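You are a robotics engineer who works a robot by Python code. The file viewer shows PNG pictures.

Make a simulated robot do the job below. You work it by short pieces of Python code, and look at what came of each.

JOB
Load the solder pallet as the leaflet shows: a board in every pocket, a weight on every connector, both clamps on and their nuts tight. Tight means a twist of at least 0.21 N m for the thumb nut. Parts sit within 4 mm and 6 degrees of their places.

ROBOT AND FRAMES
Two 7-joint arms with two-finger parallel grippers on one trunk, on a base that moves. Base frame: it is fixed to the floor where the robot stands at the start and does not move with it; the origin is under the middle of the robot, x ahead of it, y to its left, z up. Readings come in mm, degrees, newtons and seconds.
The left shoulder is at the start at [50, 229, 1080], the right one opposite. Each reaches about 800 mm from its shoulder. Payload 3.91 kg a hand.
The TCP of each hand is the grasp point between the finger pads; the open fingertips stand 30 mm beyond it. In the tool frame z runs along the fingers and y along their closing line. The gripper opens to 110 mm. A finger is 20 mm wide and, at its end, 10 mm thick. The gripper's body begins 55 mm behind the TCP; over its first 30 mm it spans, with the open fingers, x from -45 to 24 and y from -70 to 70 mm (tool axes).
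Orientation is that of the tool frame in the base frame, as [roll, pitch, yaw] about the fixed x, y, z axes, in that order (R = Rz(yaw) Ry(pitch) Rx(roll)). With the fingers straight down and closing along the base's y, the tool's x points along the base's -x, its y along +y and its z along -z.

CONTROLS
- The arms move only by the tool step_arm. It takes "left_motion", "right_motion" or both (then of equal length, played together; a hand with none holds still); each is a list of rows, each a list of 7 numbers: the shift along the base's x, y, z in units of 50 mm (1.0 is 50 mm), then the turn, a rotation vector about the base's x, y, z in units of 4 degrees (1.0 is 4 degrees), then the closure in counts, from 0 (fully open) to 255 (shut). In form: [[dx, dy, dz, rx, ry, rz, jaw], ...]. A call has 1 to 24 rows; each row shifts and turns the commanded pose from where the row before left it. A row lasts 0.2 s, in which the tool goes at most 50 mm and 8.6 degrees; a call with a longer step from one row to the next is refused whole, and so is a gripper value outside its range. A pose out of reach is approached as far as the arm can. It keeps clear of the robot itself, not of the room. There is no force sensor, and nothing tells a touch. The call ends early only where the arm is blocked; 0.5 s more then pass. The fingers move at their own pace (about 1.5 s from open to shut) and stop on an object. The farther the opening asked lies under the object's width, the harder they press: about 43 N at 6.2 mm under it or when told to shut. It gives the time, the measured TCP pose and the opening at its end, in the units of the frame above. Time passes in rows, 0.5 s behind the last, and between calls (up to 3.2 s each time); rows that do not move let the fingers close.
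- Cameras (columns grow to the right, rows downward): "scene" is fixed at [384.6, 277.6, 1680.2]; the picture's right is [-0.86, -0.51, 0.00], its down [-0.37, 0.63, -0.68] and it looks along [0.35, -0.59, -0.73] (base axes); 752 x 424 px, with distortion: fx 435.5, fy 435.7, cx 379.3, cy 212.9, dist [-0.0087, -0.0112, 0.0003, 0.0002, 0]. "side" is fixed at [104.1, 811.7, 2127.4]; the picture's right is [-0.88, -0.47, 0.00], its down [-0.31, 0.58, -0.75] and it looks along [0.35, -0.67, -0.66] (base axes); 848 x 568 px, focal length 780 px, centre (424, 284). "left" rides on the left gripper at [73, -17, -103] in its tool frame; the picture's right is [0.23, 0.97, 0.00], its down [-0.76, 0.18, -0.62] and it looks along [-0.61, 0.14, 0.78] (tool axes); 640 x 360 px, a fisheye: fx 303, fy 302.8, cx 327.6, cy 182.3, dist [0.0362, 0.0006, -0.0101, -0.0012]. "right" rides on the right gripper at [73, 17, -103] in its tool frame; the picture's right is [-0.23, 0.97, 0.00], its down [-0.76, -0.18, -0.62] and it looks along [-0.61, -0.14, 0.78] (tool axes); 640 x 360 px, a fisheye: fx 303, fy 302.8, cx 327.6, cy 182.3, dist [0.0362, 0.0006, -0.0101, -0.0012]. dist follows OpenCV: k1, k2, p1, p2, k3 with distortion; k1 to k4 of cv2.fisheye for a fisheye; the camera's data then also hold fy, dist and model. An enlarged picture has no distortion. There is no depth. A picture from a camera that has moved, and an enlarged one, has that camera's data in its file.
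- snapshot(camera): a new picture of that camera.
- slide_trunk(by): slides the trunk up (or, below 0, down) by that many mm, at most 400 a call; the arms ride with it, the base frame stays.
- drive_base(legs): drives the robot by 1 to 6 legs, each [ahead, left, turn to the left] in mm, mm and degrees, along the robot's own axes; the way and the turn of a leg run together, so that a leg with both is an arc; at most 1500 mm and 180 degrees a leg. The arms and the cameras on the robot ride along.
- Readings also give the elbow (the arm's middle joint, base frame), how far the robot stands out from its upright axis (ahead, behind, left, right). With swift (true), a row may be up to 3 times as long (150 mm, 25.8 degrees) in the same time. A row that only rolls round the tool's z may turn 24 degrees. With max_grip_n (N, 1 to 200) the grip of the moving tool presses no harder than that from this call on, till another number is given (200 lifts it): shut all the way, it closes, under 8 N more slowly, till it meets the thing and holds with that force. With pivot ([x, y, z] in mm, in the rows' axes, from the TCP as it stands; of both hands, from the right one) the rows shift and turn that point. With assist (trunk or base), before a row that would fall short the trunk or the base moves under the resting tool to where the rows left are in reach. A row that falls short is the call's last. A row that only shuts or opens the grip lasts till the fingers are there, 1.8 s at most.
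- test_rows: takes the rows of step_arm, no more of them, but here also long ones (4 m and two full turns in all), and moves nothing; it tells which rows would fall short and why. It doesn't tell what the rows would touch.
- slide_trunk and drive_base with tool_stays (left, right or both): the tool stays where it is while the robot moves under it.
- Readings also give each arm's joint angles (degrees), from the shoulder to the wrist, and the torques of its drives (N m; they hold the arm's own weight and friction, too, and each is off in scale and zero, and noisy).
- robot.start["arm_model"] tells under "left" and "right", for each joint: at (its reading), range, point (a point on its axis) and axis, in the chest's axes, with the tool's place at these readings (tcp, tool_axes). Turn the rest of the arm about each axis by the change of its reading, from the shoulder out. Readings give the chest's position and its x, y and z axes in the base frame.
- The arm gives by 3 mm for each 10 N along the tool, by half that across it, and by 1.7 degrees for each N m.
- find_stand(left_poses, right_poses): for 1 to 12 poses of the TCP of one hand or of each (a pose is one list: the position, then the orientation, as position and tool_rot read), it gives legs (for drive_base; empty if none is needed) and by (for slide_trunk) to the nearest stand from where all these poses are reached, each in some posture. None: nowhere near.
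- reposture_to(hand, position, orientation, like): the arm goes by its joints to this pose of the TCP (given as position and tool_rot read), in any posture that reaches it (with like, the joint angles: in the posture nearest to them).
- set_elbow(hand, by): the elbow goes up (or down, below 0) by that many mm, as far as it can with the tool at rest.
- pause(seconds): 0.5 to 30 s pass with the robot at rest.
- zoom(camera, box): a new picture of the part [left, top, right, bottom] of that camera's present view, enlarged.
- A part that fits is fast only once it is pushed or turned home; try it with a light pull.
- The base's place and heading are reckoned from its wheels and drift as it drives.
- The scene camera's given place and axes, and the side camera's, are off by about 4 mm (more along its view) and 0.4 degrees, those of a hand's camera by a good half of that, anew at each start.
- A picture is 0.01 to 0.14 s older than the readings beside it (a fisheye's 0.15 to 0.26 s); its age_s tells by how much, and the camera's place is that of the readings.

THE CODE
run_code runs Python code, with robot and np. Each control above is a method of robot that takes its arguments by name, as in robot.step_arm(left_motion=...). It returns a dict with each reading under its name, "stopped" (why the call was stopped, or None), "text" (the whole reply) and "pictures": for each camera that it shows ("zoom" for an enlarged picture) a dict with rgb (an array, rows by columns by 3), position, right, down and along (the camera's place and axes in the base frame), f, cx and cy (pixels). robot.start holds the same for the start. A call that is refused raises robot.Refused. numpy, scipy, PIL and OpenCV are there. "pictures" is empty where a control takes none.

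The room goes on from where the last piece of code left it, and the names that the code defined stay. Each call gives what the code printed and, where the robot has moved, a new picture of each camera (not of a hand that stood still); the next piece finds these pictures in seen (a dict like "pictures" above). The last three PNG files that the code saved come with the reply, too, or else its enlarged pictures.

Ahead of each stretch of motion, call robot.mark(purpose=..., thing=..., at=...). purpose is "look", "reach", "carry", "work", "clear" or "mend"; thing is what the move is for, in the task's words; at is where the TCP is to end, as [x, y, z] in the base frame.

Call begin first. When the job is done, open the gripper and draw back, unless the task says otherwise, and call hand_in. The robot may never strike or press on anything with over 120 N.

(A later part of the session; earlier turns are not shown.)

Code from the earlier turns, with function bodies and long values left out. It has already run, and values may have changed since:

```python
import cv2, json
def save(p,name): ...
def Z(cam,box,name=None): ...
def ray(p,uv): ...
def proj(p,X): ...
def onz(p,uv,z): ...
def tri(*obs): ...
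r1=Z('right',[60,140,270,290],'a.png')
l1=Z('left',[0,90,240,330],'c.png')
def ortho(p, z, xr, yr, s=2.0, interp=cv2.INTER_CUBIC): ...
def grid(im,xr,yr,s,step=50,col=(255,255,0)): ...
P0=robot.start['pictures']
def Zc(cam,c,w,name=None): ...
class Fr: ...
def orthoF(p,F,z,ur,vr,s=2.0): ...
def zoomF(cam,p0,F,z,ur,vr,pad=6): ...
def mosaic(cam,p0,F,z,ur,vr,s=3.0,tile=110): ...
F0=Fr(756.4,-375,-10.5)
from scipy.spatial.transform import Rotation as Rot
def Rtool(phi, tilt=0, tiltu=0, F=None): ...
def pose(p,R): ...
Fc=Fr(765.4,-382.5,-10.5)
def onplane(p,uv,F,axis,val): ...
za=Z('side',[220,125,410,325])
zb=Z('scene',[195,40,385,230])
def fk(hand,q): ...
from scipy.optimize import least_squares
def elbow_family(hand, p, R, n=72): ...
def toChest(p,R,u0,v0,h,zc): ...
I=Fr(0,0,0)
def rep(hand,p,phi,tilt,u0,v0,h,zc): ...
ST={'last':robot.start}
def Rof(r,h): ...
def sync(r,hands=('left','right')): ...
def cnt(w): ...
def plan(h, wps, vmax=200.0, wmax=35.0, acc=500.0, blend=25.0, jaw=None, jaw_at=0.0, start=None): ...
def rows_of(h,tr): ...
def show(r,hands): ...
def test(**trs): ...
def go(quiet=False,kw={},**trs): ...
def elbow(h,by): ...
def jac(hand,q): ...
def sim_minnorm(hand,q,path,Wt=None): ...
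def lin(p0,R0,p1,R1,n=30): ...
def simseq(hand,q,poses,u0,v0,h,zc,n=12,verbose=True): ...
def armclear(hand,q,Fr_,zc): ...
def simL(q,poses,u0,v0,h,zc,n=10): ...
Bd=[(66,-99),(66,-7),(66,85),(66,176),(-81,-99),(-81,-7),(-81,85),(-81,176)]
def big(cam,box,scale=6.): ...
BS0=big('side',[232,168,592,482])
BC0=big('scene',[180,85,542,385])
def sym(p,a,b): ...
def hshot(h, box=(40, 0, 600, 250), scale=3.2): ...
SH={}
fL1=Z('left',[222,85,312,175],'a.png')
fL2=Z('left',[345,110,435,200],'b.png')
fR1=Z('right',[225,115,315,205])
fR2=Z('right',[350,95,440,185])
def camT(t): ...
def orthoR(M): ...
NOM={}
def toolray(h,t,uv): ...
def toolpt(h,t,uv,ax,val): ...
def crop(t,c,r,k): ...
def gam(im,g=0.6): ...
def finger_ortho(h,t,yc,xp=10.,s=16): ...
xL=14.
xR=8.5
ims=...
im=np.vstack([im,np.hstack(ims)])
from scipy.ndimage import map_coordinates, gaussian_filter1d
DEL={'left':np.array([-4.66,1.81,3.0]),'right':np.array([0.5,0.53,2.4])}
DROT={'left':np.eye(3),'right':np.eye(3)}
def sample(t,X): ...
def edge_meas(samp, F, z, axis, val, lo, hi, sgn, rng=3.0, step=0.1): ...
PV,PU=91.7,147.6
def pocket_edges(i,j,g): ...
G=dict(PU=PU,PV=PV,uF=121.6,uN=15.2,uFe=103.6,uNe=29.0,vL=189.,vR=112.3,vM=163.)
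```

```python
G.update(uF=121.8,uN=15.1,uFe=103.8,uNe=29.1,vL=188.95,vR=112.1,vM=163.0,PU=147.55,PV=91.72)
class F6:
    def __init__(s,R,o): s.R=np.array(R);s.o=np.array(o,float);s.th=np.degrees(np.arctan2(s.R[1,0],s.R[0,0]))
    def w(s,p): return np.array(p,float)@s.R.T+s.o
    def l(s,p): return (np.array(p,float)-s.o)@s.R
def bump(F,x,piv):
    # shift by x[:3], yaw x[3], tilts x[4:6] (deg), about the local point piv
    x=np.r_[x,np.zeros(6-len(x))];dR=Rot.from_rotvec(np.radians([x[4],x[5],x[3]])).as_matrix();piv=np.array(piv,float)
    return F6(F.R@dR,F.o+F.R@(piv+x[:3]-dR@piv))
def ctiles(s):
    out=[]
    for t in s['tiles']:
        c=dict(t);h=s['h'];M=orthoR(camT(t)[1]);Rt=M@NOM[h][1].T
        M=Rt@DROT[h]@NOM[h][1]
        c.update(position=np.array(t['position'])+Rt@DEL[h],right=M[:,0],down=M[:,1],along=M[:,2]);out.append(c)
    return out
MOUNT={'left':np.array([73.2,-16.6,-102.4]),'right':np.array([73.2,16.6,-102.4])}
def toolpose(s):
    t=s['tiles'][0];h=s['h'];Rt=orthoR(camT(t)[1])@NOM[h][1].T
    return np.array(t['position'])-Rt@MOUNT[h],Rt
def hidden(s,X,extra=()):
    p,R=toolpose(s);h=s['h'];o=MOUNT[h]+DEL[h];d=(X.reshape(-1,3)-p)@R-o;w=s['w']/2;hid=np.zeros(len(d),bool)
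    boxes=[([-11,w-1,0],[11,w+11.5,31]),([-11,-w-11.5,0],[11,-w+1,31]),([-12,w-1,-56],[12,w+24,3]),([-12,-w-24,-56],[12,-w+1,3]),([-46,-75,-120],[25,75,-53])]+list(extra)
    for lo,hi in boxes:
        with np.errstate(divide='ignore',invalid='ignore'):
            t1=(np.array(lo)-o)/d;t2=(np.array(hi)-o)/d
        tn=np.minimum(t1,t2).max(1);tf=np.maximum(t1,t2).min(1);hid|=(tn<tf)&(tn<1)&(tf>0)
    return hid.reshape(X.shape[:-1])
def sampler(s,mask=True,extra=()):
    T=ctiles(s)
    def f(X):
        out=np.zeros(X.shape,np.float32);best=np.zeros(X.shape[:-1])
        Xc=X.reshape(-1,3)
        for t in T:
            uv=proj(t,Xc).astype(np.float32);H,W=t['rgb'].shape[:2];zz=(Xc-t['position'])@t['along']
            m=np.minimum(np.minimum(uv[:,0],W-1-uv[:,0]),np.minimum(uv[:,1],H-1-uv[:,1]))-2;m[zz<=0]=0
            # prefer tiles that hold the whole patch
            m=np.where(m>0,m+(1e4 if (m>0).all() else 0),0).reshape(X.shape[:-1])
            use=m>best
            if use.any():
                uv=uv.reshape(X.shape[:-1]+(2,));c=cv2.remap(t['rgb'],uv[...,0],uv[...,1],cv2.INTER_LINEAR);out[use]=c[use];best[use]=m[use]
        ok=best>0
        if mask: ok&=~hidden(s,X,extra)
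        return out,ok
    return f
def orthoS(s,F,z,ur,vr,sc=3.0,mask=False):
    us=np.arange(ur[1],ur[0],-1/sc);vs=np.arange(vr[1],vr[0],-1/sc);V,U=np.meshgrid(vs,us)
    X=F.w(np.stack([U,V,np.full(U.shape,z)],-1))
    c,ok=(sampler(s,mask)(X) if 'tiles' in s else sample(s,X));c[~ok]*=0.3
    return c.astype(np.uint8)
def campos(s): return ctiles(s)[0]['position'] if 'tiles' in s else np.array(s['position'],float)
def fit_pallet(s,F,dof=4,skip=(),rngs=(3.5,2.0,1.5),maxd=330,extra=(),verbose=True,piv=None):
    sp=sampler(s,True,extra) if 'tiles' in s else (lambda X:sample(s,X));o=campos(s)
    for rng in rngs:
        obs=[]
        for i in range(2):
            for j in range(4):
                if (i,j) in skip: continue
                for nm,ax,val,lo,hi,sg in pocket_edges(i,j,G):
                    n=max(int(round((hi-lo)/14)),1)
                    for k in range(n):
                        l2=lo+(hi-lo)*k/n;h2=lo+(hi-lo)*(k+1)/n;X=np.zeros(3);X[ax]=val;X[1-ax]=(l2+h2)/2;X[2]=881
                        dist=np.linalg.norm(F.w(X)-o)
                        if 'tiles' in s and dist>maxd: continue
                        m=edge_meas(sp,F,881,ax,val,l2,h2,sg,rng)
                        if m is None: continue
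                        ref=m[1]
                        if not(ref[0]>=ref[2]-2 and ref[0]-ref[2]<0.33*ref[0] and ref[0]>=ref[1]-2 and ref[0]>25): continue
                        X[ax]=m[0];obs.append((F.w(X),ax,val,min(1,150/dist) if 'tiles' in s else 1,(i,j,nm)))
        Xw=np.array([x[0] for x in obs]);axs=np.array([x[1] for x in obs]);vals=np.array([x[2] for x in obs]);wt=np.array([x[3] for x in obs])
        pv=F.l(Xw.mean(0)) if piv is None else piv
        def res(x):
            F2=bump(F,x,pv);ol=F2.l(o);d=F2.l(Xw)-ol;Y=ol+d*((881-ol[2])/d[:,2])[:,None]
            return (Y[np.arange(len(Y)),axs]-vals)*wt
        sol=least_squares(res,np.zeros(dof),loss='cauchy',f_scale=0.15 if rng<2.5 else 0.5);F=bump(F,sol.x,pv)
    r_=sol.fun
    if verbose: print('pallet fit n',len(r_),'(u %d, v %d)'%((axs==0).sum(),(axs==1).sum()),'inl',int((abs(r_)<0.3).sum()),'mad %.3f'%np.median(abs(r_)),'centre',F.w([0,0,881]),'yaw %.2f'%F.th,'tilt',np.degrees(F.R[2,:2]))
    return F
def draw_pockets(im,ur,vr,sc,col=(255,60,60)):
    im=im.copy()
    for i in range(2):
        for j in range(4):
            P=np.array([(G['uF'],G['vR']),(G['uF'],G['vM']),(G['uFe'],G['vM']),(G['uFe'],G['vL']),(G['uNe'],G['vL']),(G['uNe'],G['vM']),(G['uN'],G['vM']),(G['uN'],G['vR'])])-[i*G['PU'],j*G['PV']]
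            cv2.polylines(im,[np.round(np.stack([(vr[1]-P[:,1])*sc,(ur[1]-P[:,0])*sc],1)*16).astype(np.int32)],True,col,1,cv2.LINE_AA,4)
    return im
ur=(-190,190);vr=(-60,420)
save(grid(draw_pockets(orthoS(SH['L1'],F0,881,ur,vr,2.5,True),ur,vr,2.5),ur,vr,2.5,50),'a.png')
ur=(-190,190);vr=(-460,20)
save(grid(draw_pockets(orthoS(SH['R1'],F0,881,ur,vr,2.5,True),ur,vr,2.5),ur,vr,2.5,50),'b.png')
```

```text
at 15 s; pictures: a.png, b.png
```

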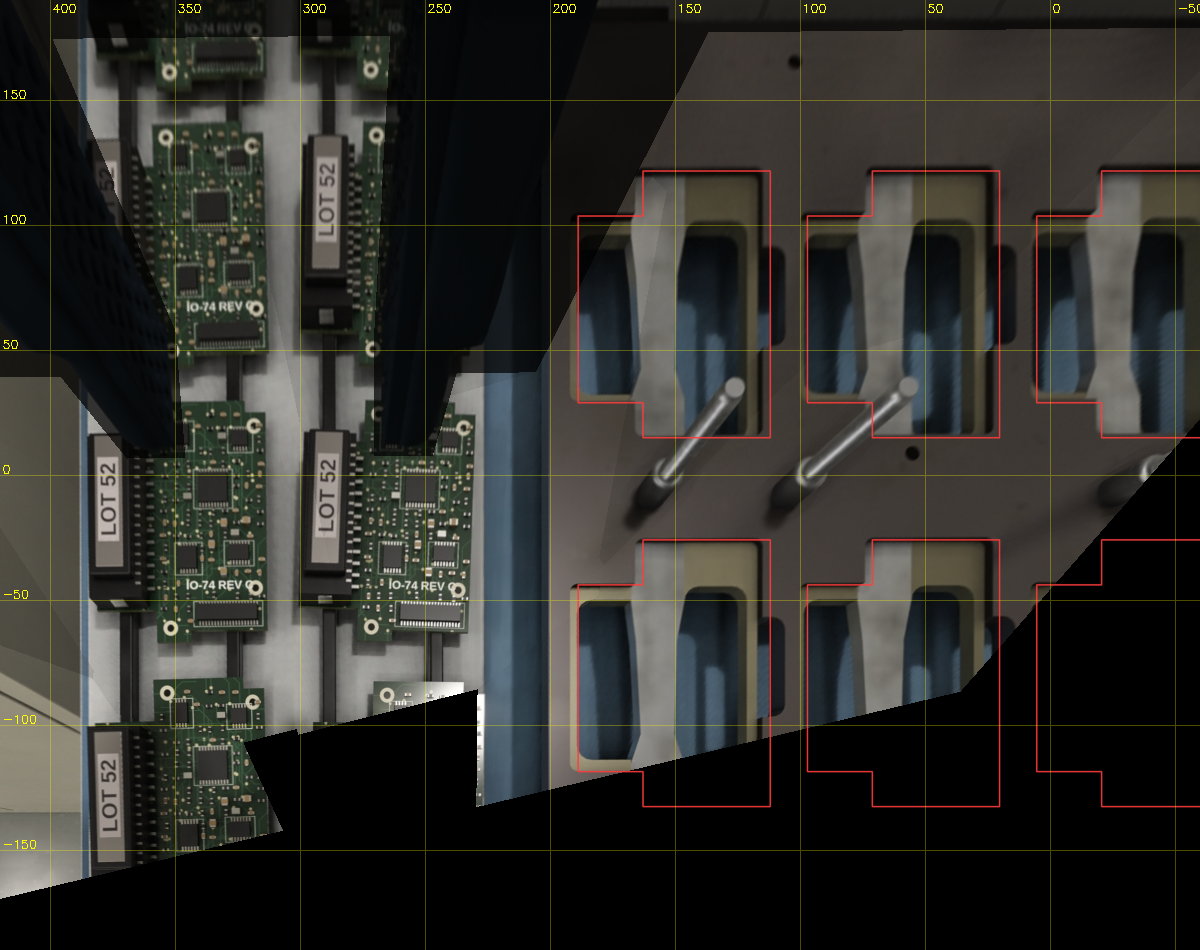

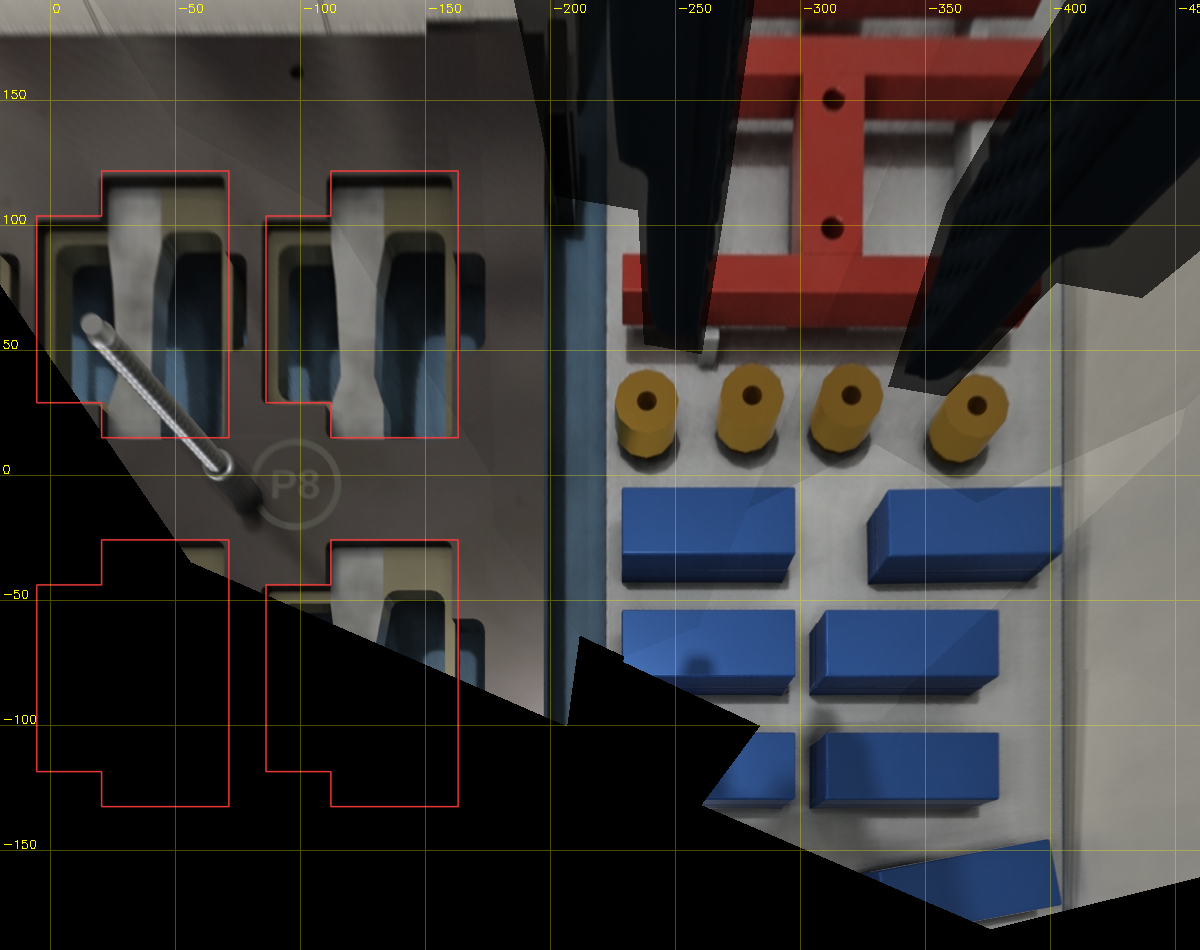

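```python
FB0=F6(F0.R,F0.o)
FL1=fit_pallet(SH['L1'],bump(FB0,[1,3,0,0],[0,0,881]));FL1b=fit_pallet(SH['L1'],FL1,6)
FR1=fit_pallet(SH['R1'],FB0);FR1b=fit_pallet(SH['R1'],FR1,6)
FS=fit_pallet(BS0,FB0);FSb=fit_pallet(BS0,FS,6)
FC=fit_pallet(BC0,bump(F6(Fc.R,Fc.o),[-5,7,10,0],[0,0,881]),rngs=(5,3.5,2,1.5));FCb=fit_pallet(BC0,FC,6)
def lray(s,F,uvz):
    o=F.l(campos(s));d=np.array(uvz,float)-o;return o,d/np.linalg.norm(d)
def tri2(*obs):
    A=np.zeros((3,3));b=np.zeros(3);R=[]
    for s,F,uvz in obs:
        o,d=lray(s,F,uvz);M=np.eye(3)-np.outer(d,d);A+=M;b+=M@o;R.append((o,M))
    X=np.linalg.solve(A,b);return X,[round(float(np.linalg.norm(M@(X-o))),2) for o,M in R]
ur=(-200,180);vr=(-460,-200)
ims=[grid(orthoS(s,F,868,ur,vr,2.6),ur,vr,2.6,20) for s,F in ((BS0,FS),(SH['R1'],FR1))]
save(np.hstack(ims),'a.png')
ur=(-120,180);vr=(210,410)
ims=[grid(orthoS(s,F,863,ur,vr,3.3),ur,vr,3.3,20) for s,F in ((BS0,FS),(SH['L1'],FL1))]
save(np.hstack(ims),'b.png')
```

```text
pallet fit n 19 (u 9, v 10) inl 19 mad 0.036 centre [ 757.36 -371.54  881.64] yaw -10.44 tilt [0. 0.]
pallet fit n 19 (u 9, v 10) inl 19 mad 0.014 centre [ 757.72 -371.79  881.75] yaw -10.35 tilt [ 0.32 -0.13]
pallet fit n 19 (u 10, v 9) inl 19 mad 0.021 centre [ 758.   -372.18  879.66] yaw -10.55 tilt [0. 0.]
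pallet fit n 19 (u 10, v 9) inl 19 mad 0.010 centre [ 757.88 -372.3   879.64] yaw -10.62 tilt [ 0.01 -0.12]
pallet fit n 125 (u 63, v 62) inl 121 mad 0.026 centre [ 756.46 -375.09  880.89] yaw -10.47 tilt [0. 0.]
pallet fit n 125 (u 63, v 62) inl 121 mad 0.025 centre [ 756.47 -375.1   880.88] yaw -10.48 tilt [-0.02 -0.01]
pallet fit n 125 (u 62, v 63) inl 87 mad 0.189 centre [ 760.3  -373.47  891.76] yaw -10.35 tilt [0. 0.]
pallet fit n 125 (u 62, v 63) inl 122 mad 0.049 centre [ 761.17 -374.99  889.88] yaw -10.33 tilt [ 0.31 -0.09]
at 15 s; pictures: a.png, b.png
```

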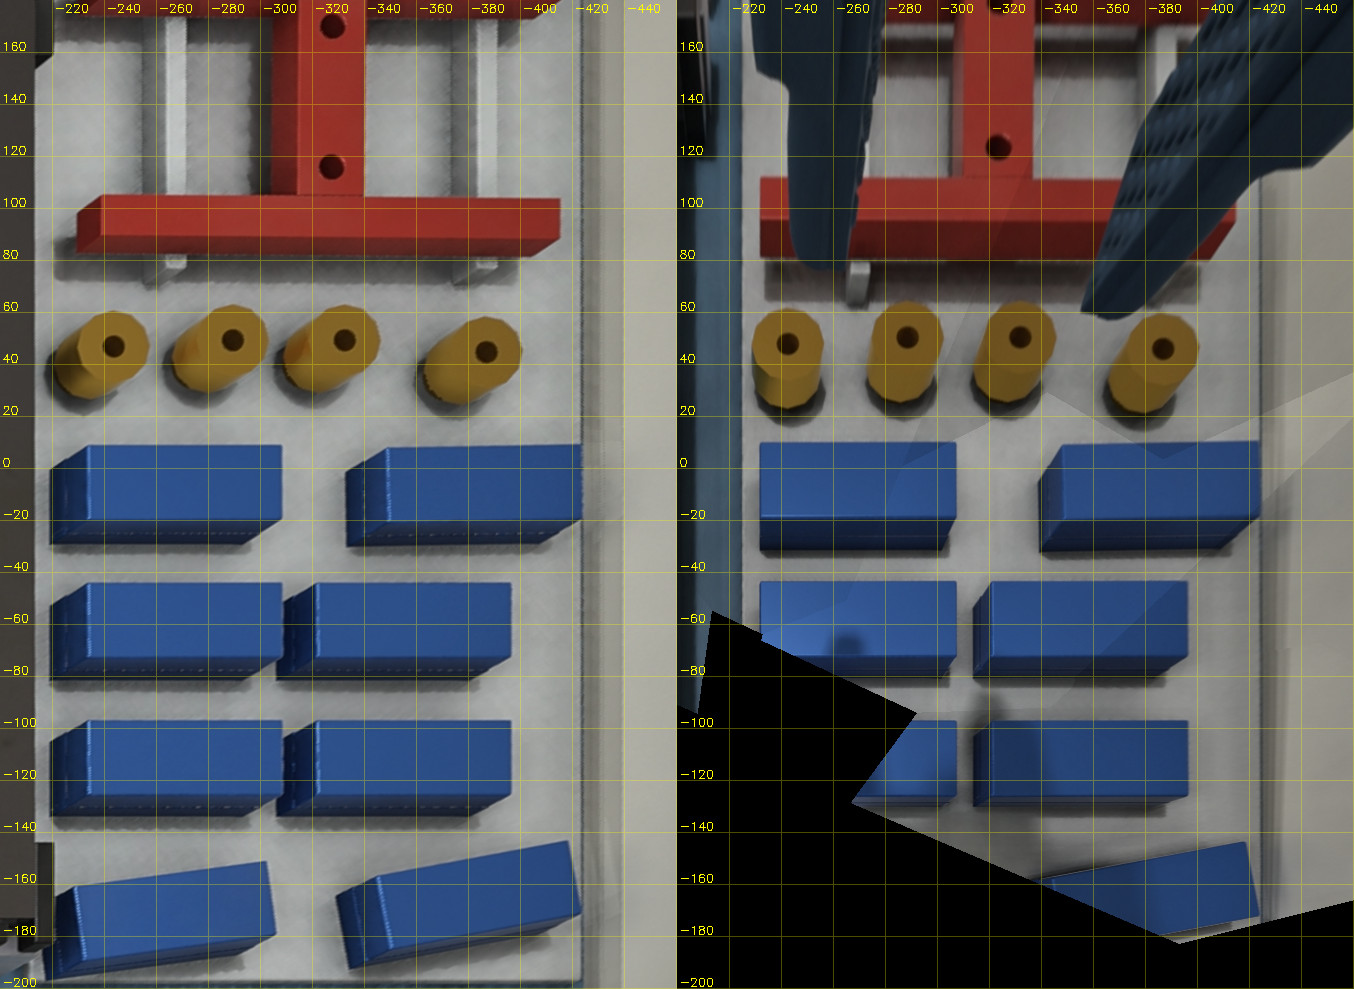

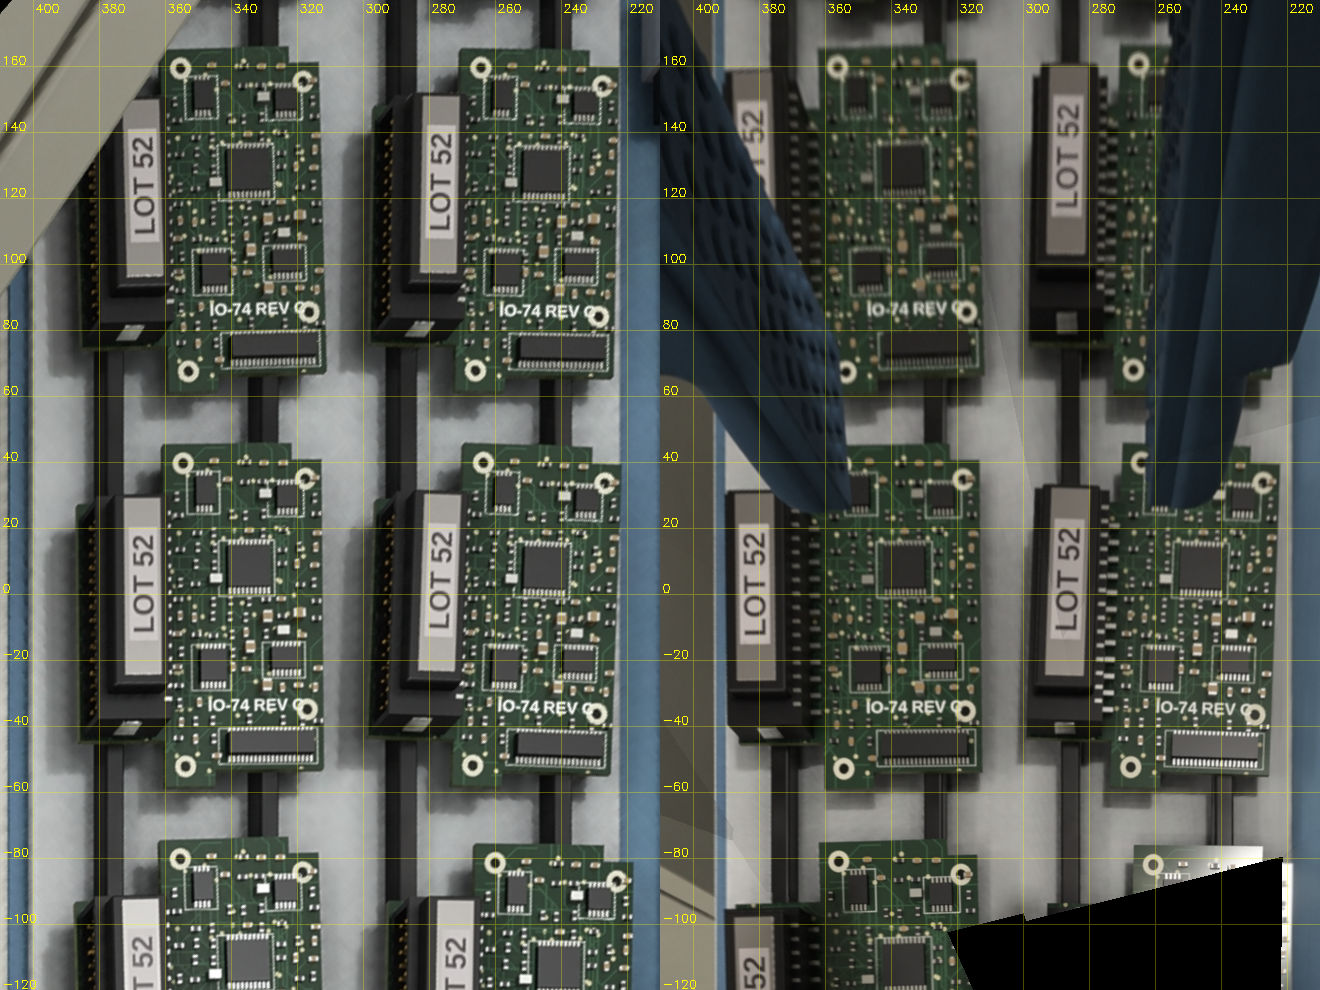

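```python
def ring_tpl(sc,ro=3.1,ri=1.55,R=4.2):
    n=int(R*sc);y,x=np.mgrid[-n:n+1,-n:n+1]/sc;r=np.hypot(x,y)
    return (np.clip((ro-r)*sc/2+.5,0,1)*np.clip((r-ri)*sc/2+.5,0,1)).astype(np.float32)
def peak(m):
    i,j=np.unravel_index(np.argmax(m),m.shape)
    if i in(0,m.shape[0]-1) or j in(0,m.shape[1]-1): return None
    di=0.5*(m[i-1,j]-m[i+1,j])/(m[i-1,j]-2*m[i,j]+m[i+1,j]);dj=0.5*(m[i,j-1]-m[i,j+1])/(m[i,j-1]-2*m[i,j]+m[i,j+1])
    return i+di,j+dj,m[i,j]
def find_tpl(sp,F,c,tpl,sc,rng,feat=lambda c:c[...,0],minok=0.97):
    n=tpl.shape[0]//2;m=tpl.shape[1]//2;k=int(rng*sc)
    U,V=np.meshgrid(c[0]-np.arange(-n-k,n+k+1)/sc,c[1]-np.arange(-m-k,m+k+1)/sc,indexing='ij')
    col,ok=sp(F.w(np.stack([U,V,np.full(U.shape,c[2])],-1)))
    pk=peak(cv2.matchTemplate(feat(col).astype(np.float32),tpl,cv2.TM_CCOEFF_NORMED))
    if pk is None: return None
    i,j=int(round(pk[0])),int(round(pk[1]))
    if ok[i:i+2*n+1,j:j+2*m+1].mean()<minok: return None
    return np.array([c[0]-(pk[0]-k)/sc,c[1]-(pk[1]-k)/sc,c[2]]),float(pk[2])
RT=ring_tpl(8)
spS=lambda X:sample(BS0,X);spC=lambda X:sample(BC0,X);spL=sampler(SH['L1'])
ZB=862.4
rings0=np.array([(39.8,354.6),(35,317.6),(-35,316.5),(-52.2,353.8)])
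for dv,du in ((0,0),(-89.5,0)):
    for c in rings0:
        a_=find_tpl(spS,FS,(c[0]+du,c[1]+dv,ZB),RT,8,5);b_=find_tpl(spL,FL1,(c[0]+du,c[1]+dv,ZB),RT,8,5)
        print(a_,b_,tri2((BS0,FS,a_[0]),(SH['L1'],FL1,b_[0])) if a_ and b_ else '')
ur=(-66,54);vr=(308,394)
ims=[grid(orthoS(s,F,ZB,ur,vr,7.5),ur,vr,7.5,10) for s,F in ((BS0,FS),(SH['L1'],FL1))]
save(gam(np.hstack(ims),0.7),'a.png')
vr=(218,304)
ims=[grid(orthoS(s,F,ZB,ur,vr,7.5),ur,vr,7.5,10) for s,F in ((BS0,FS),(SH['L1'],FL1))]
save(gam(np.hstack(ims),0.7),'b.png')
```

```text
(array([ 40.16, 354.32, 862.4 ]), 0.9062091112136841) None 
(array([ 35.53, 317.25, 862.4 ]), 0.856389582157135) (array([ 35.34, 318.46, 862.4 ]), 0.8601722121238708) (array([ 34.3 , 318.18, 863.86]), [0.17, 0.17])
(array([-34.39, 316.68, 862.4 ]), 0.8107009530067444) (array([-35.01, 317.73, 862.4 ]), 0.8203307390213013) (array([-35.53, 317.51, 863.78]), [0.21, 0.21])
(array([-51.73, 353.56, 862.4 ]), 0.894819974899292) (array([-52.53, 354.62, 862.4 ]), 0.8916646242141724) (array([-52.83, 354.27, 863.65]), [0.26, 0.26])
(array([ 40.34, 263.28, 862.4 ]), 0.8986154794692993) None 
(array([ 34.11, 226.44, 862.4 ]), 0.8695159554481506) (array([ 34.31, 227.3 , 862.4 ]), 0.8408429026603699) (array([ 32.73, 227.69, 864.29]), [0.04, 0.04])
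(array([-35.77, 228.92, 862.4 ]), 0.8099483251571655) (array([-36.15, 229.75, 862.4 ]), 0.7826574444770813) (array([-37.08, 230.14, 864.27]), [0.08, 0.08])
(array([-51.46, 266.53, 862.4 ]), 0.8997011780738831) (array([-52.04, 267.48, 862.4 ]), 0.9001056551933289) (array([-52.7 , 267.57, 864.09]), [0.14, 0.14])
at 15 s; pictures: a.png, b.png
```

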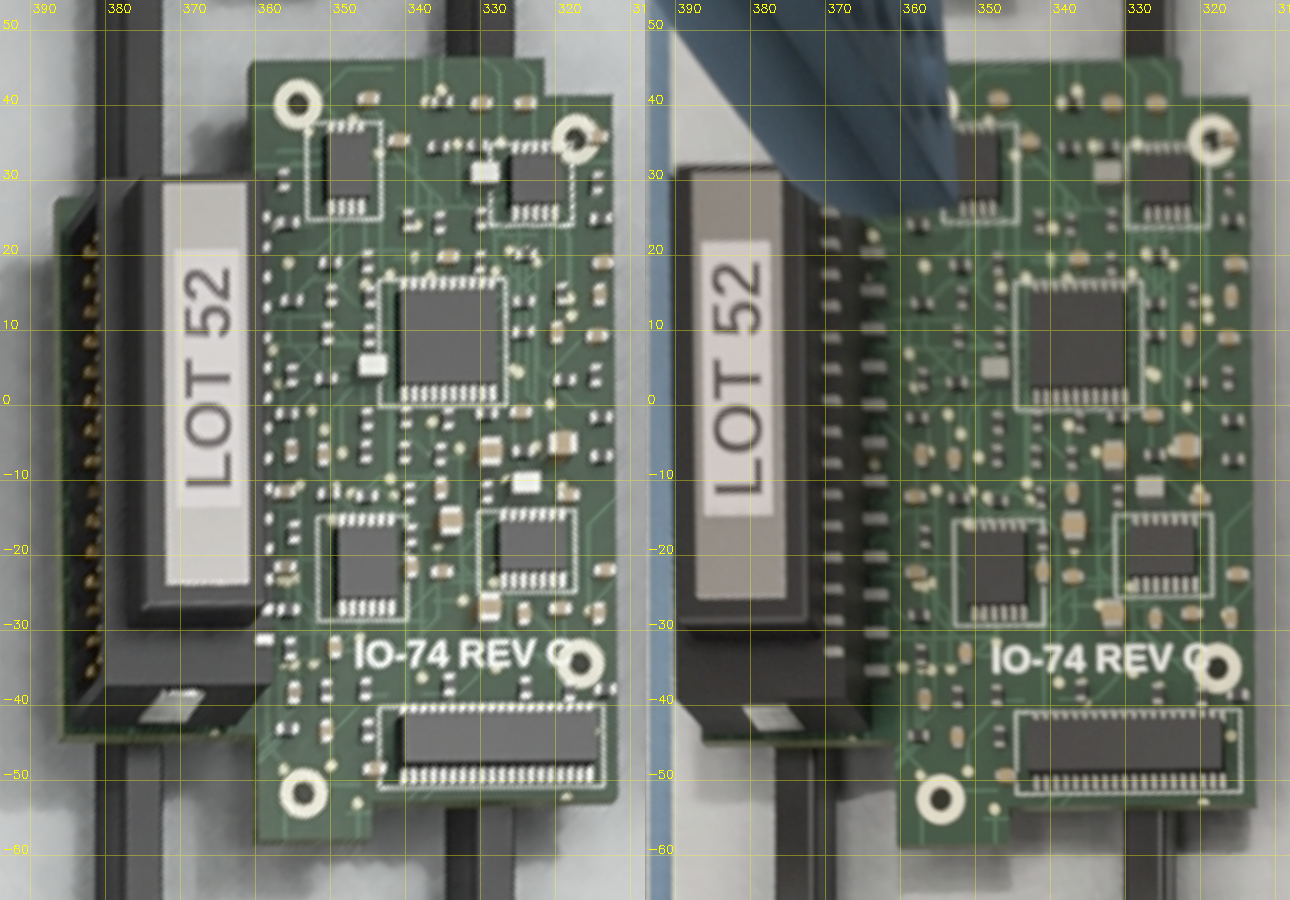

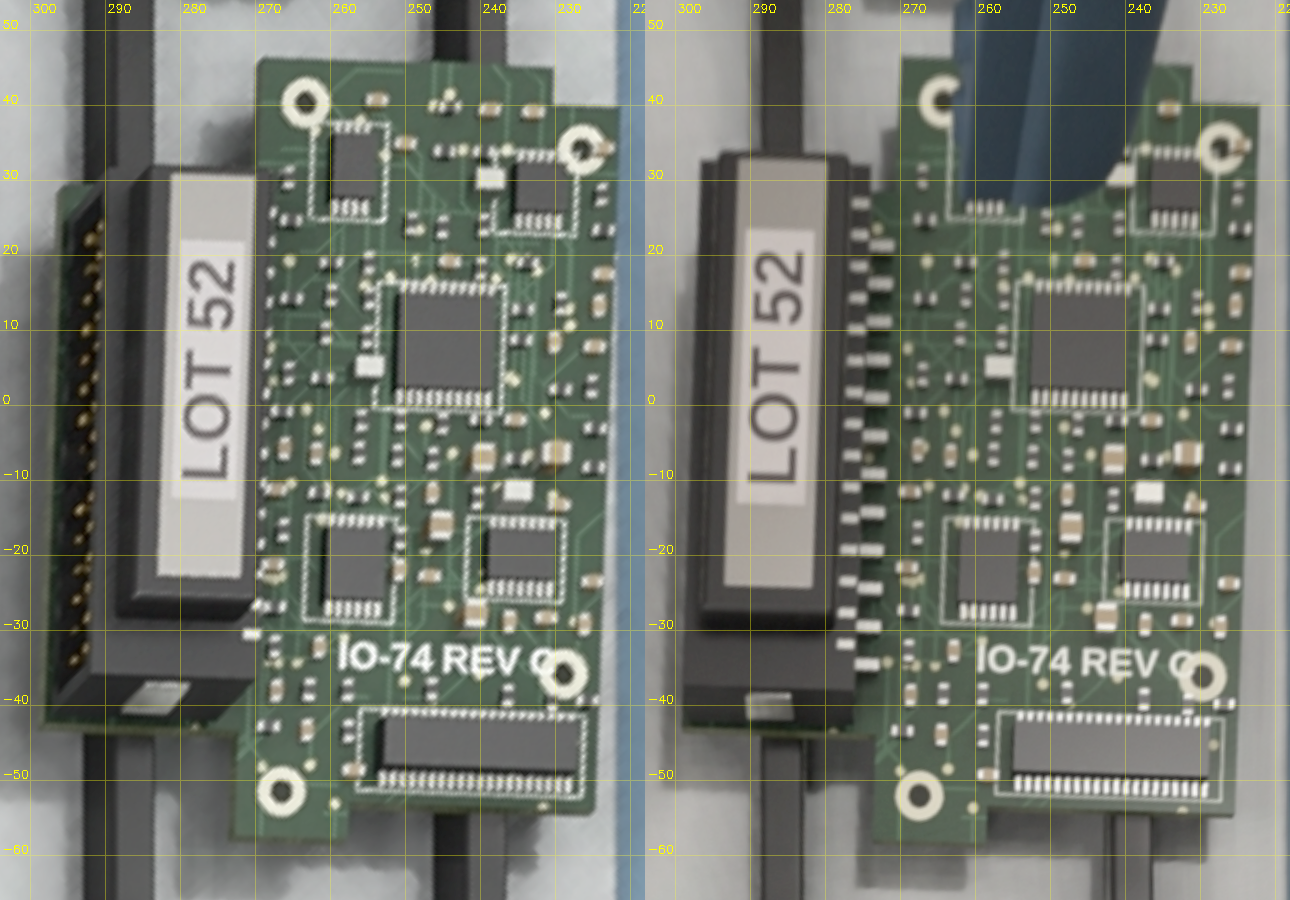

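```python
ZB=864.0
RINGS=np.array([(45.95,18,0),(41.0,-19.0,0),(-28.9,-19.0,0),(-45.95,18,0)])
CONN=np.array([-2.2,37.9,0])
def sub(F,u,v,z,th=0): return F6(F.R@Rot.from_euler('z',th,degrees=True).as_matrix(),F.w([u,v,z]))
def rel(F,B):
    R=F.R.T@B.R;return np.r_[F.l(B.o),np.degrees(np.arctan2(R[1,0],R[0,0])),np.degrees(R[2,:2])]
def fit_pts(o,Xw,model,B,dof,fs=0.1):
    def res(x):
        B2=bump(B,x,[0,0,0]);ol=B2.l(o);d=B2.l(Xw)-ol;Y=ol+d*((model[:,2]-ol[2])/d[:,2])[:,None]
        return (Y-model)[:,:2].ravel()
    if dof==3:
        s=least_squares(lambda x:res(np.r_[x[:2],0,x[2]]),np.zeros(3),loss='soft_l1',f_scale=fs);x=np.r_[s.x[:2],0,s.x[2]]
    else: s=least_squares(res,np.zeros(dof),loss='soft_l1',f_scale=fs);x=s.x
    return bump(B,x,[0,0,0]),s.fun
def fit_rings(sp,o,B,dof=3,rng=5):
    for rg in (rng,1.5):
        f=[(m,find_tpl(sp,B,m,RT,8,rg)) for m in RINGS];f=[(m,a[0]) for m,a in f if a and a[1]>0.6]
        if len(f)<2: return None,0,None
        B,r_=fit_pts(o,B.w([a for m,a in f]),np.array([m for m,a in f]),B,dof)
    return B,len(f),np.abs(r_).max()
BRD={}
for ci,v in enumerate((246,337)):
    for ri,u in enumerate((234,113,-7,-129)):
        out=[]
        for s,F,sp in ((BS0,FS,spS),(BC0,FCb,spC)):
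            B,n,e=fit_rings(sp,F.l(campos(s))@F.R.T+F.o,sub(F,u,v,ZB),3,6)
            out.append((rel(F,B)[:4] if B else None,n,e))
        print(ri,ci,out)
        BRD[ri,ci]=out[0][0] if out[0][1]>=3 else out[1][0]
print('stud top',tri2((BS0,FB0,(24,122.7,881)),(SH['L1'],F6(FL1.R,FL1.o),FL1.l(F0.w((35.5,126.2,881))))))
print('robot in bench',FL1.l([254,-249.7,0]))
```

```text
0 0 [(array([232.04, 247.86, 864.  ,  -2.01]), 4, np.float64(0.10513627036694118)), (array([232.07, 247.94, 864.  ,  -2.04]), 4, np.float64(0.05412620577569527))]
1 0 [(array([112.64, 247.85, 864.  ,  -1.02]), 4, np.float64(0.08461815575590492)), (array([112.55, 248.  , 864.  ,  -1.02]), 4, np.float64(0.07808259793826267))]
2 0 [(array([ -7.28, 247.91, 864.  ,  -2.03]), 4, np.float64(0.0861240528991658)), (array([ -7.37, 248.01, 864.  ,  -2.02]), 4, np.float64(0.04955408502627279))]
3 0 [(array([-128.18,  243.5 ,  864.  ,   -0.94]), 4, np.float64(0.0701071367850119)), (array([-128.37,  243.63,  864.  ,   -0.96]), 4, np.float64(0.07362641497184086))]
0 1 [(None, 0, None), (array([232.55, 336.84, 864.  ,   0.47]), 4, np.float64(0.09328062952813809))]
1 1 [(array([113.2 , 336.79, 864.  ,   1.49]), 4, np.float64(0.07184960126694762)), (array([113.13, 336.87, 864.  ,   1.51]), 4, np.float64(0.11322487171867124))]
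2 1 [(array([ -6.72, 336.83, 864.  ,   0.46]), 4, np.float64(0.06453307333283931)), (array([ -6.82, 336.93, 864.  ,   0.46]), 4, np.float64(0.0841604822720825))]
3 1 [(array([-126.2 ,  336.9 ,  864.  ,    1.48]), 4, np.float64(0.08443000184020377)), (array([-126.34,  337.16,  864.  ,    1.28]), 2, np.float64(0.004091856812237893))]
stud top (array([ -8.9 , 157.25, 927.49]), [0.04, 0.04])
robot in bench [-517.11   28.57   -0.64]
at 15 s; pictures: none, as the robot has not moved
```

```python
FW=FL1
robot.mark(purpose='reach',thing='the first board',at=[float(x) for x in FW.w([55,273,1010])])
r=robot.drive_base(legs=[[124,-16,-0.3]]);sync(r);print(r['text'])
print('robot in bench',FW.l([*r['robot x, y, heading'][:2],0]))
SH['L2']=hshot('left',box=(0,0,600,260));SH['R2']=hshot('right',box=(40,0,640,260))
FL2=fit_pallet(SH['L2'],FL1);FL2b=fit_pallet(SH['L2'],FL2,6)
FR2=fit_pallet(SH['R2'],FR1);FR2b=fit_pallet(SH['R2'],FR2,6)
```

```text
time_s: 16.1
left_position: [860.9, -110.6, 1009.9]
left_tool_rot: [-179.9, 15.0, 169.9]
left_gripper_width: 42.3
left_joint angles: [33.6, 39.3, -23.3, 116.6, -132.9, 112.2, -143.0]
left_joint torques: [7.37, 4.53, 4.23, 0.91, -0.24, -0.26, 0.02]
left_elbow: [643.9, 89.4, 1037.4]
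right_position: [760.8, -660.5, 985.9]
right_tool_rot: [179.8, 29.8, 159.7]
right_gripper_width: 42.1
right_joint angles: [13.3, 21.7, -0.9, 124.5, -163.6, 106.7, -159.4]
right_joint torques: [8.51, 3.74, 1.9, 4.34, -0.22, -0.57, 0.11]
right_elbow: [443.5, -648.8, 953.7]
trunk travel left (down, up): [-450.0, 53.0]
robot x, y, heading: [372.1, -286.8, -9.9]
stands out: [479.0, 295.0, 492.0, 405.0]
chest position: [370.5, -287.5, 1230.4]
chest axes: [[0.9842, -0.177, -0.0004], [0.177, 0.9842, 0.0], [0.0004, -0.0001, 1.0]]
robot in bench [-394.24   13.5    -0.64]
pallet fit n 37 (u 19, v 18) inl 36 mad 0.037 centre [ 760.27 -371.79  879.11] yaw -10.39 tilt [0. 0.]
pallet fit n 37 (u 19, v 18) inl 36 mad 0.033 centre [ 760.41 -372.08  878.99] yaw -10.34 tilt [ 0.21 -0.19]
pallet fit n 22 (u 12, v 10) inl 22 mad 0.058 centre [ 761.71 -372.83  877.58] yaw -10.66 tilt [0. 0.]
pallet fit n 22 (u 12, v 10) inl 22 mad 0.014 centre [ 761.26 -373.19  878.5 ] yaw -10.59 tilt [-0.31  0.06]
at 16 s; pictures: scene, right, left, side, 176_zoom.png, 177_zoom.png, 178_zoom.png
```

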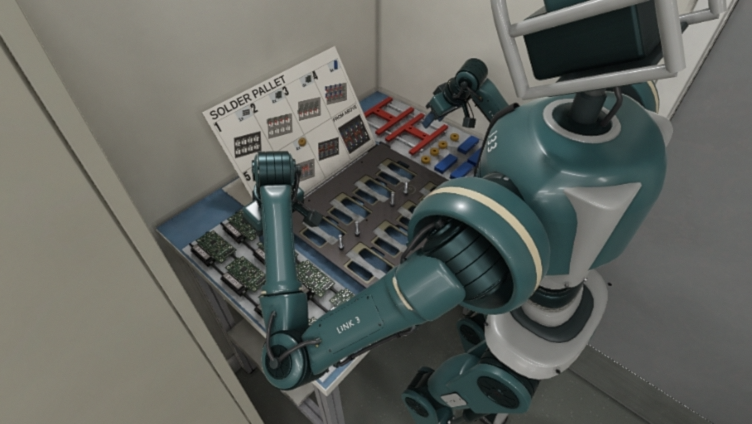

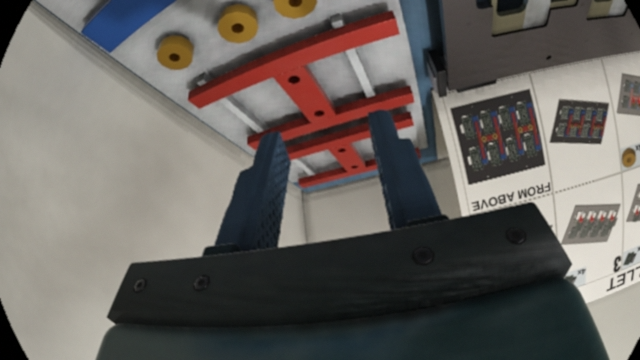

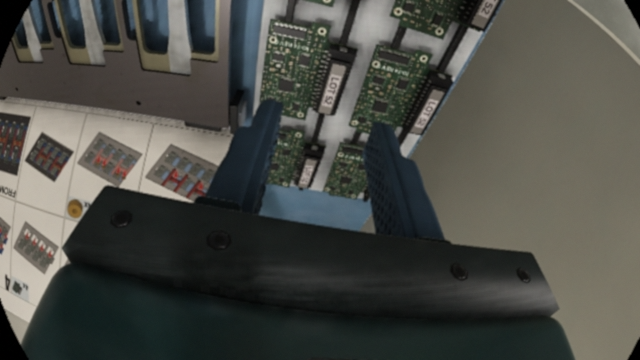

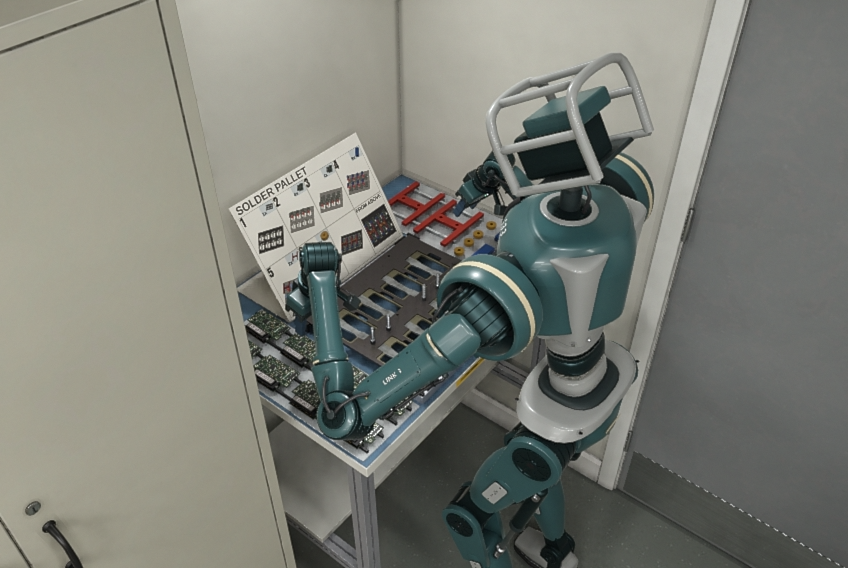

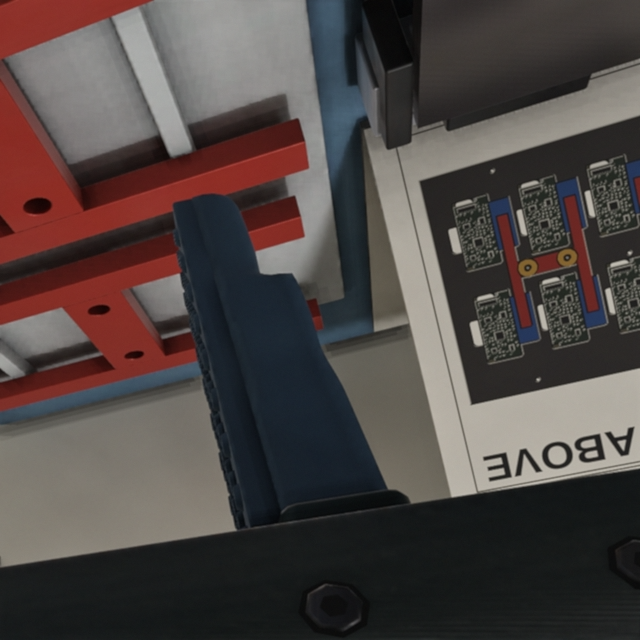

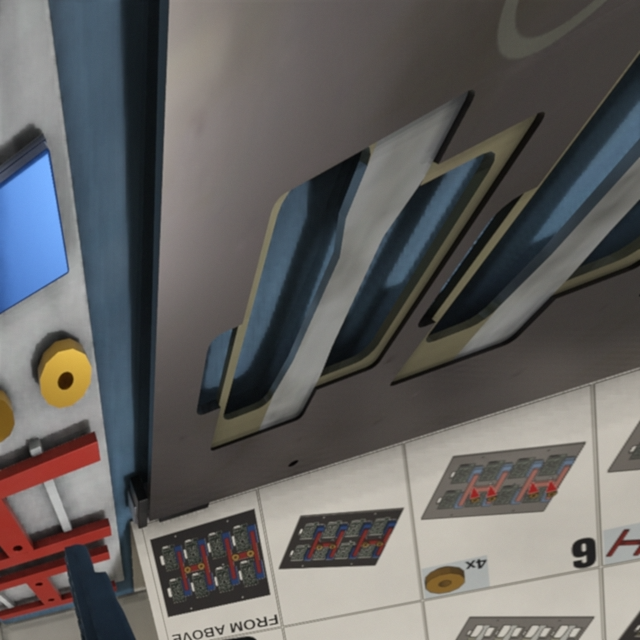

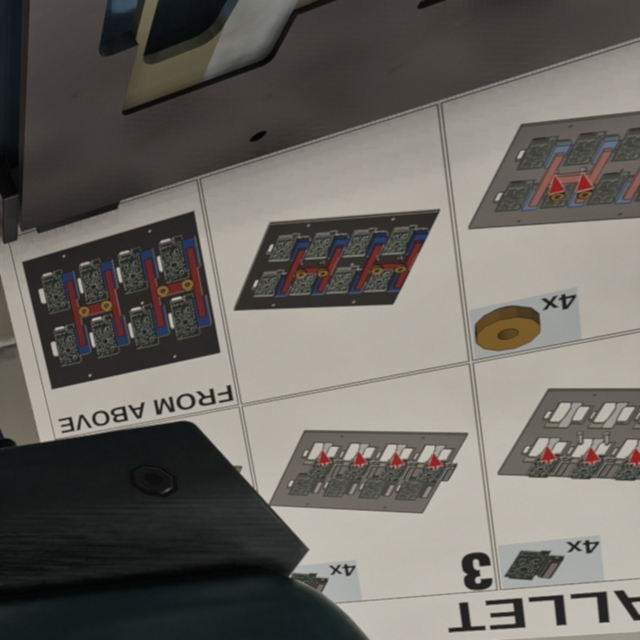

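```python
def toolpose(s):
    t=s['tiles'][0];h=s['h'];return s['cmd'][0].copy(),orthoR(camT(t)[1])@NOM[h][1].T
def ctiles(s):
    p,Rt=toolpose(s);h=s['h'];M=Rt@DROT[h]@NOM[h][1];out=[]
    for t in s['tiles']:
        c=dict(t);c.update(position=p+Rt@(MOUNT[h]+DEL[h]),right=M[:,0],down=M[:,1],along=M[:,2]);out.append(c)
    return out
FL1=fit_pallet(SH['L1'],FL1);FR1=fit_pallet(SH['R1'],FR1);FL2=fit_pallet(SH['L2'],FL2);FR2=fit_pallet(SH['R2'],FR2)
FW=FL2
def lr(p,F,uv):
    o,d=ray(p,uv);return F.l(o),d@F.R
def tri3(*rays):
    A=np.zeros((3,3));b=np.zeros(3)
    for o,d in rays:
        M=np.eye(3)-np.outer(d,d);A+=M;b+=M@o
    X=np.linalg.solve(A,b);return X,[round(float(np.linalg.norm(np.cross(X-o,d))),2) for o,d in rays]
print('TL',tri3(lr(za,FS,(180,237)),lr(zb,FCb,(183,160))),'TR',tri3(lr(za,FS,(540,22)),lr(zb,FCb,(475,15))),'BL',tri3(lr(za,FS,(352,558)),lr(zb,FCb,(327,404))))
ur=(100,440);vr=(-480,-180)
ims=[grid(gam(orthoS(s,F,852,ur,vr,2.2),0.8),ur,vr,2.2,20) for s,F in ((BS0,FS),(SH['R2'],FR2))]
save(np.hstack(ims),'a.png')
ur=(60,400);vr=(120,440)
ims=[grid(gam(orthoS(s,F,852,ur,vr,2.1),0.8),ur,vr,2.1,20) for s,F in ((BC0,FCb),(SH['L2'],FL2))]
save(np.hstack(ims),'b.png')
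rb=FW.l([*ST['last']['robot x, y, heading'][:2],0]);print(rb)
Bp=[(110,286,12),(228,286,14),(111,375,12),(230,375,14),(-9,375,3),(-9,286,3),(-128,375,0),(-130,281,0)]
seq=[]
for a_,b_ in zip(Bp,Bd):
    R_=Rtool(0,a_[2],F=I);seq+=[('pick',(*a_[:2],897),R_),('up',(*a_[:2],940),R_),('place',(*b_,915),R_)]
q=simL(ST['last']['left_joint angles'],seq,rb[0],rb[1],0.3,1230)
```

```text
pallet fit n 19 (u 9, v 10) inl 19 mad 0.037 centre [ 756.81 -372.03  882.65] yaw -10.44 tilt [0. 0.]
pallet fit n 19 (u 10, v 9) inl 19 mad 0.021 centre [ 758.02 -371.16  880.06] yaw -10.55 tilt [0. 0.]
pallet fit n 37 (u 19, v 18) inl 36 mad 0.036 centre [ 759.73 -372.76  879.44] yaw -10.39 tilt [0. 0.]
pallet fit n 22 (u 12, v 10) inl 22 mad 0.060 centre [ 761.78 -372.52  877.57] yaw -10.66 tilt [0. 0.]
TL (array([ 358.03,  206.55, 1114.67]), [0.38, 0.38]) TR (array([ 353.42, -207.24, 1117.5 ]), [0.25, 0.25]) BL (array([213.55, 202.28, 847.94]), [1.33, 1.33])
[-396.77   14.63    1.56]
pick (110, 286, 897) q [  32.   34.  -30.   94. -141.   95. -153.] elbow [-195.  411. 1017.] cab 90 err 0.0
up (110, 286, 940) q [  36.   35.  -29.   97. -138.  101. -152.] elbow [-184.  414. 1029.] cab 84 err 0.0
place (66, -99, 915) q [  45.  -15.  -55.   70. -161.  100. -123.] elbow [-129.  149. 1031.] cab 103 err 0.0
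pick (228, 286, 897) q [  52.   22.  -36.   58. -142.   83. -165.] elbow [-111.  352. 1061.] cab 93 err 0.0
up (228, 286, 940) q [  54.   24.  -36.   63. -141.   89. -164.] elbow [-105.  359. 1074.] cab 86 err 0.0
place (66, -7, 915) q [  41.    0.  -53.   89. -158.  104. -125.] elbow [-137.  231. 1002.] cab 93 err 0.0
pick (111, 375, 897) q [  31.   44.  -27.   89. -133.   89. -162.] elbow [-216.  454. 1043.] cab 33 err 0.0
up (111, 375, 940) q [  34.   46.  -26.   92. -130.   94. -161.] elbow [-208.  460. 1056.] cab 30 err 0.0
place (66, 85, 915) q [  38.   14.  -48.   99. -151.  106. -130.] elbow [-150.  306.  998.] cab 49 err 0.0
pick (230, 375, 897) q [  59.   34.  -52.   51. -124.   74. -171.] elbow [-115.  404. 1102.] cab 35 err 0.0
up (230, 375, 940) q [  61.   36.  -51.   56. -123.   80. -169.] elbow [-114.  414. 1117.] cab 28 err 0.0
place (66, 176, 915) q [  45.   36.  -58.  107. -135.   93. -125.] elbow [-157.  415. 1054.] cab 30 err 0.0
pick (-9, 375, 897) q [  32.   69.  -49.  110. -113.   80. -145.] elbow [-273.  529. 1132.] cab 49 err 0.0
up (-9, 375, 940) q [  35.   72.  -46.  113. -109.   85. -144.] elbow [-274.  534. 1147.] cab 48 err 0.0
place (-81, -99, 915) q [  46.   -7.  -74.   94. -138.  109.  -95.] elbow [-124.  188. 1022.] cab 76 err 0.0
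pick (-9, 286, 897) q [  37.   58.  -55.  115. -120.   88. -132.] elbow [-232.  499. 1095.] cab 89 err 0.0
up (-9, 286, 940) q [  41.   59.  -52.  118. -115.   94. -130.] elbow [-226.  503. 1109.] cab 85 err 0.0
place (-81, -7, 915) q [  45.   10.  -72.  111. -135.  110.  -95.] elbow [-127.  278. 1014.] cab 92 err 0.0
pick (-128, 375, 897) q [  25.   90.  -57.  130. -113.   66. -135.] elbow [-332.  554. 1217.] cab 107 err 0.0
up (-128, 375, 940) q [  28.   94.  -54.  134. -106.   69. -136.] elbow [-342.  554. 1241.] cab 113 err 0.0
place (-81, 85, 915) q [  42.   26.  -66.  121. -129.  109. -101.] elbow [-152.  365. 1021.] cab 104 err 0.0
pick (-130, 281, 897) q [  27.   71.  -57.  136. -123.   83. -119.] elbow [-288.  533. 1132.] cab 106 err 0.0
up (-130, 281, 940) q [  31.   74.  -53.  141. -115.   88. -118.] elbow [-286.  537. 1148.] cab 149 err 0.0
place (-81, 176, 915) q [  39.   44.  -61.  128. -124.  102. -110.] elbow [-196.  449. 1053.] cab 110 err 0.0
at 16 s; pictures: a.png, b.png
```

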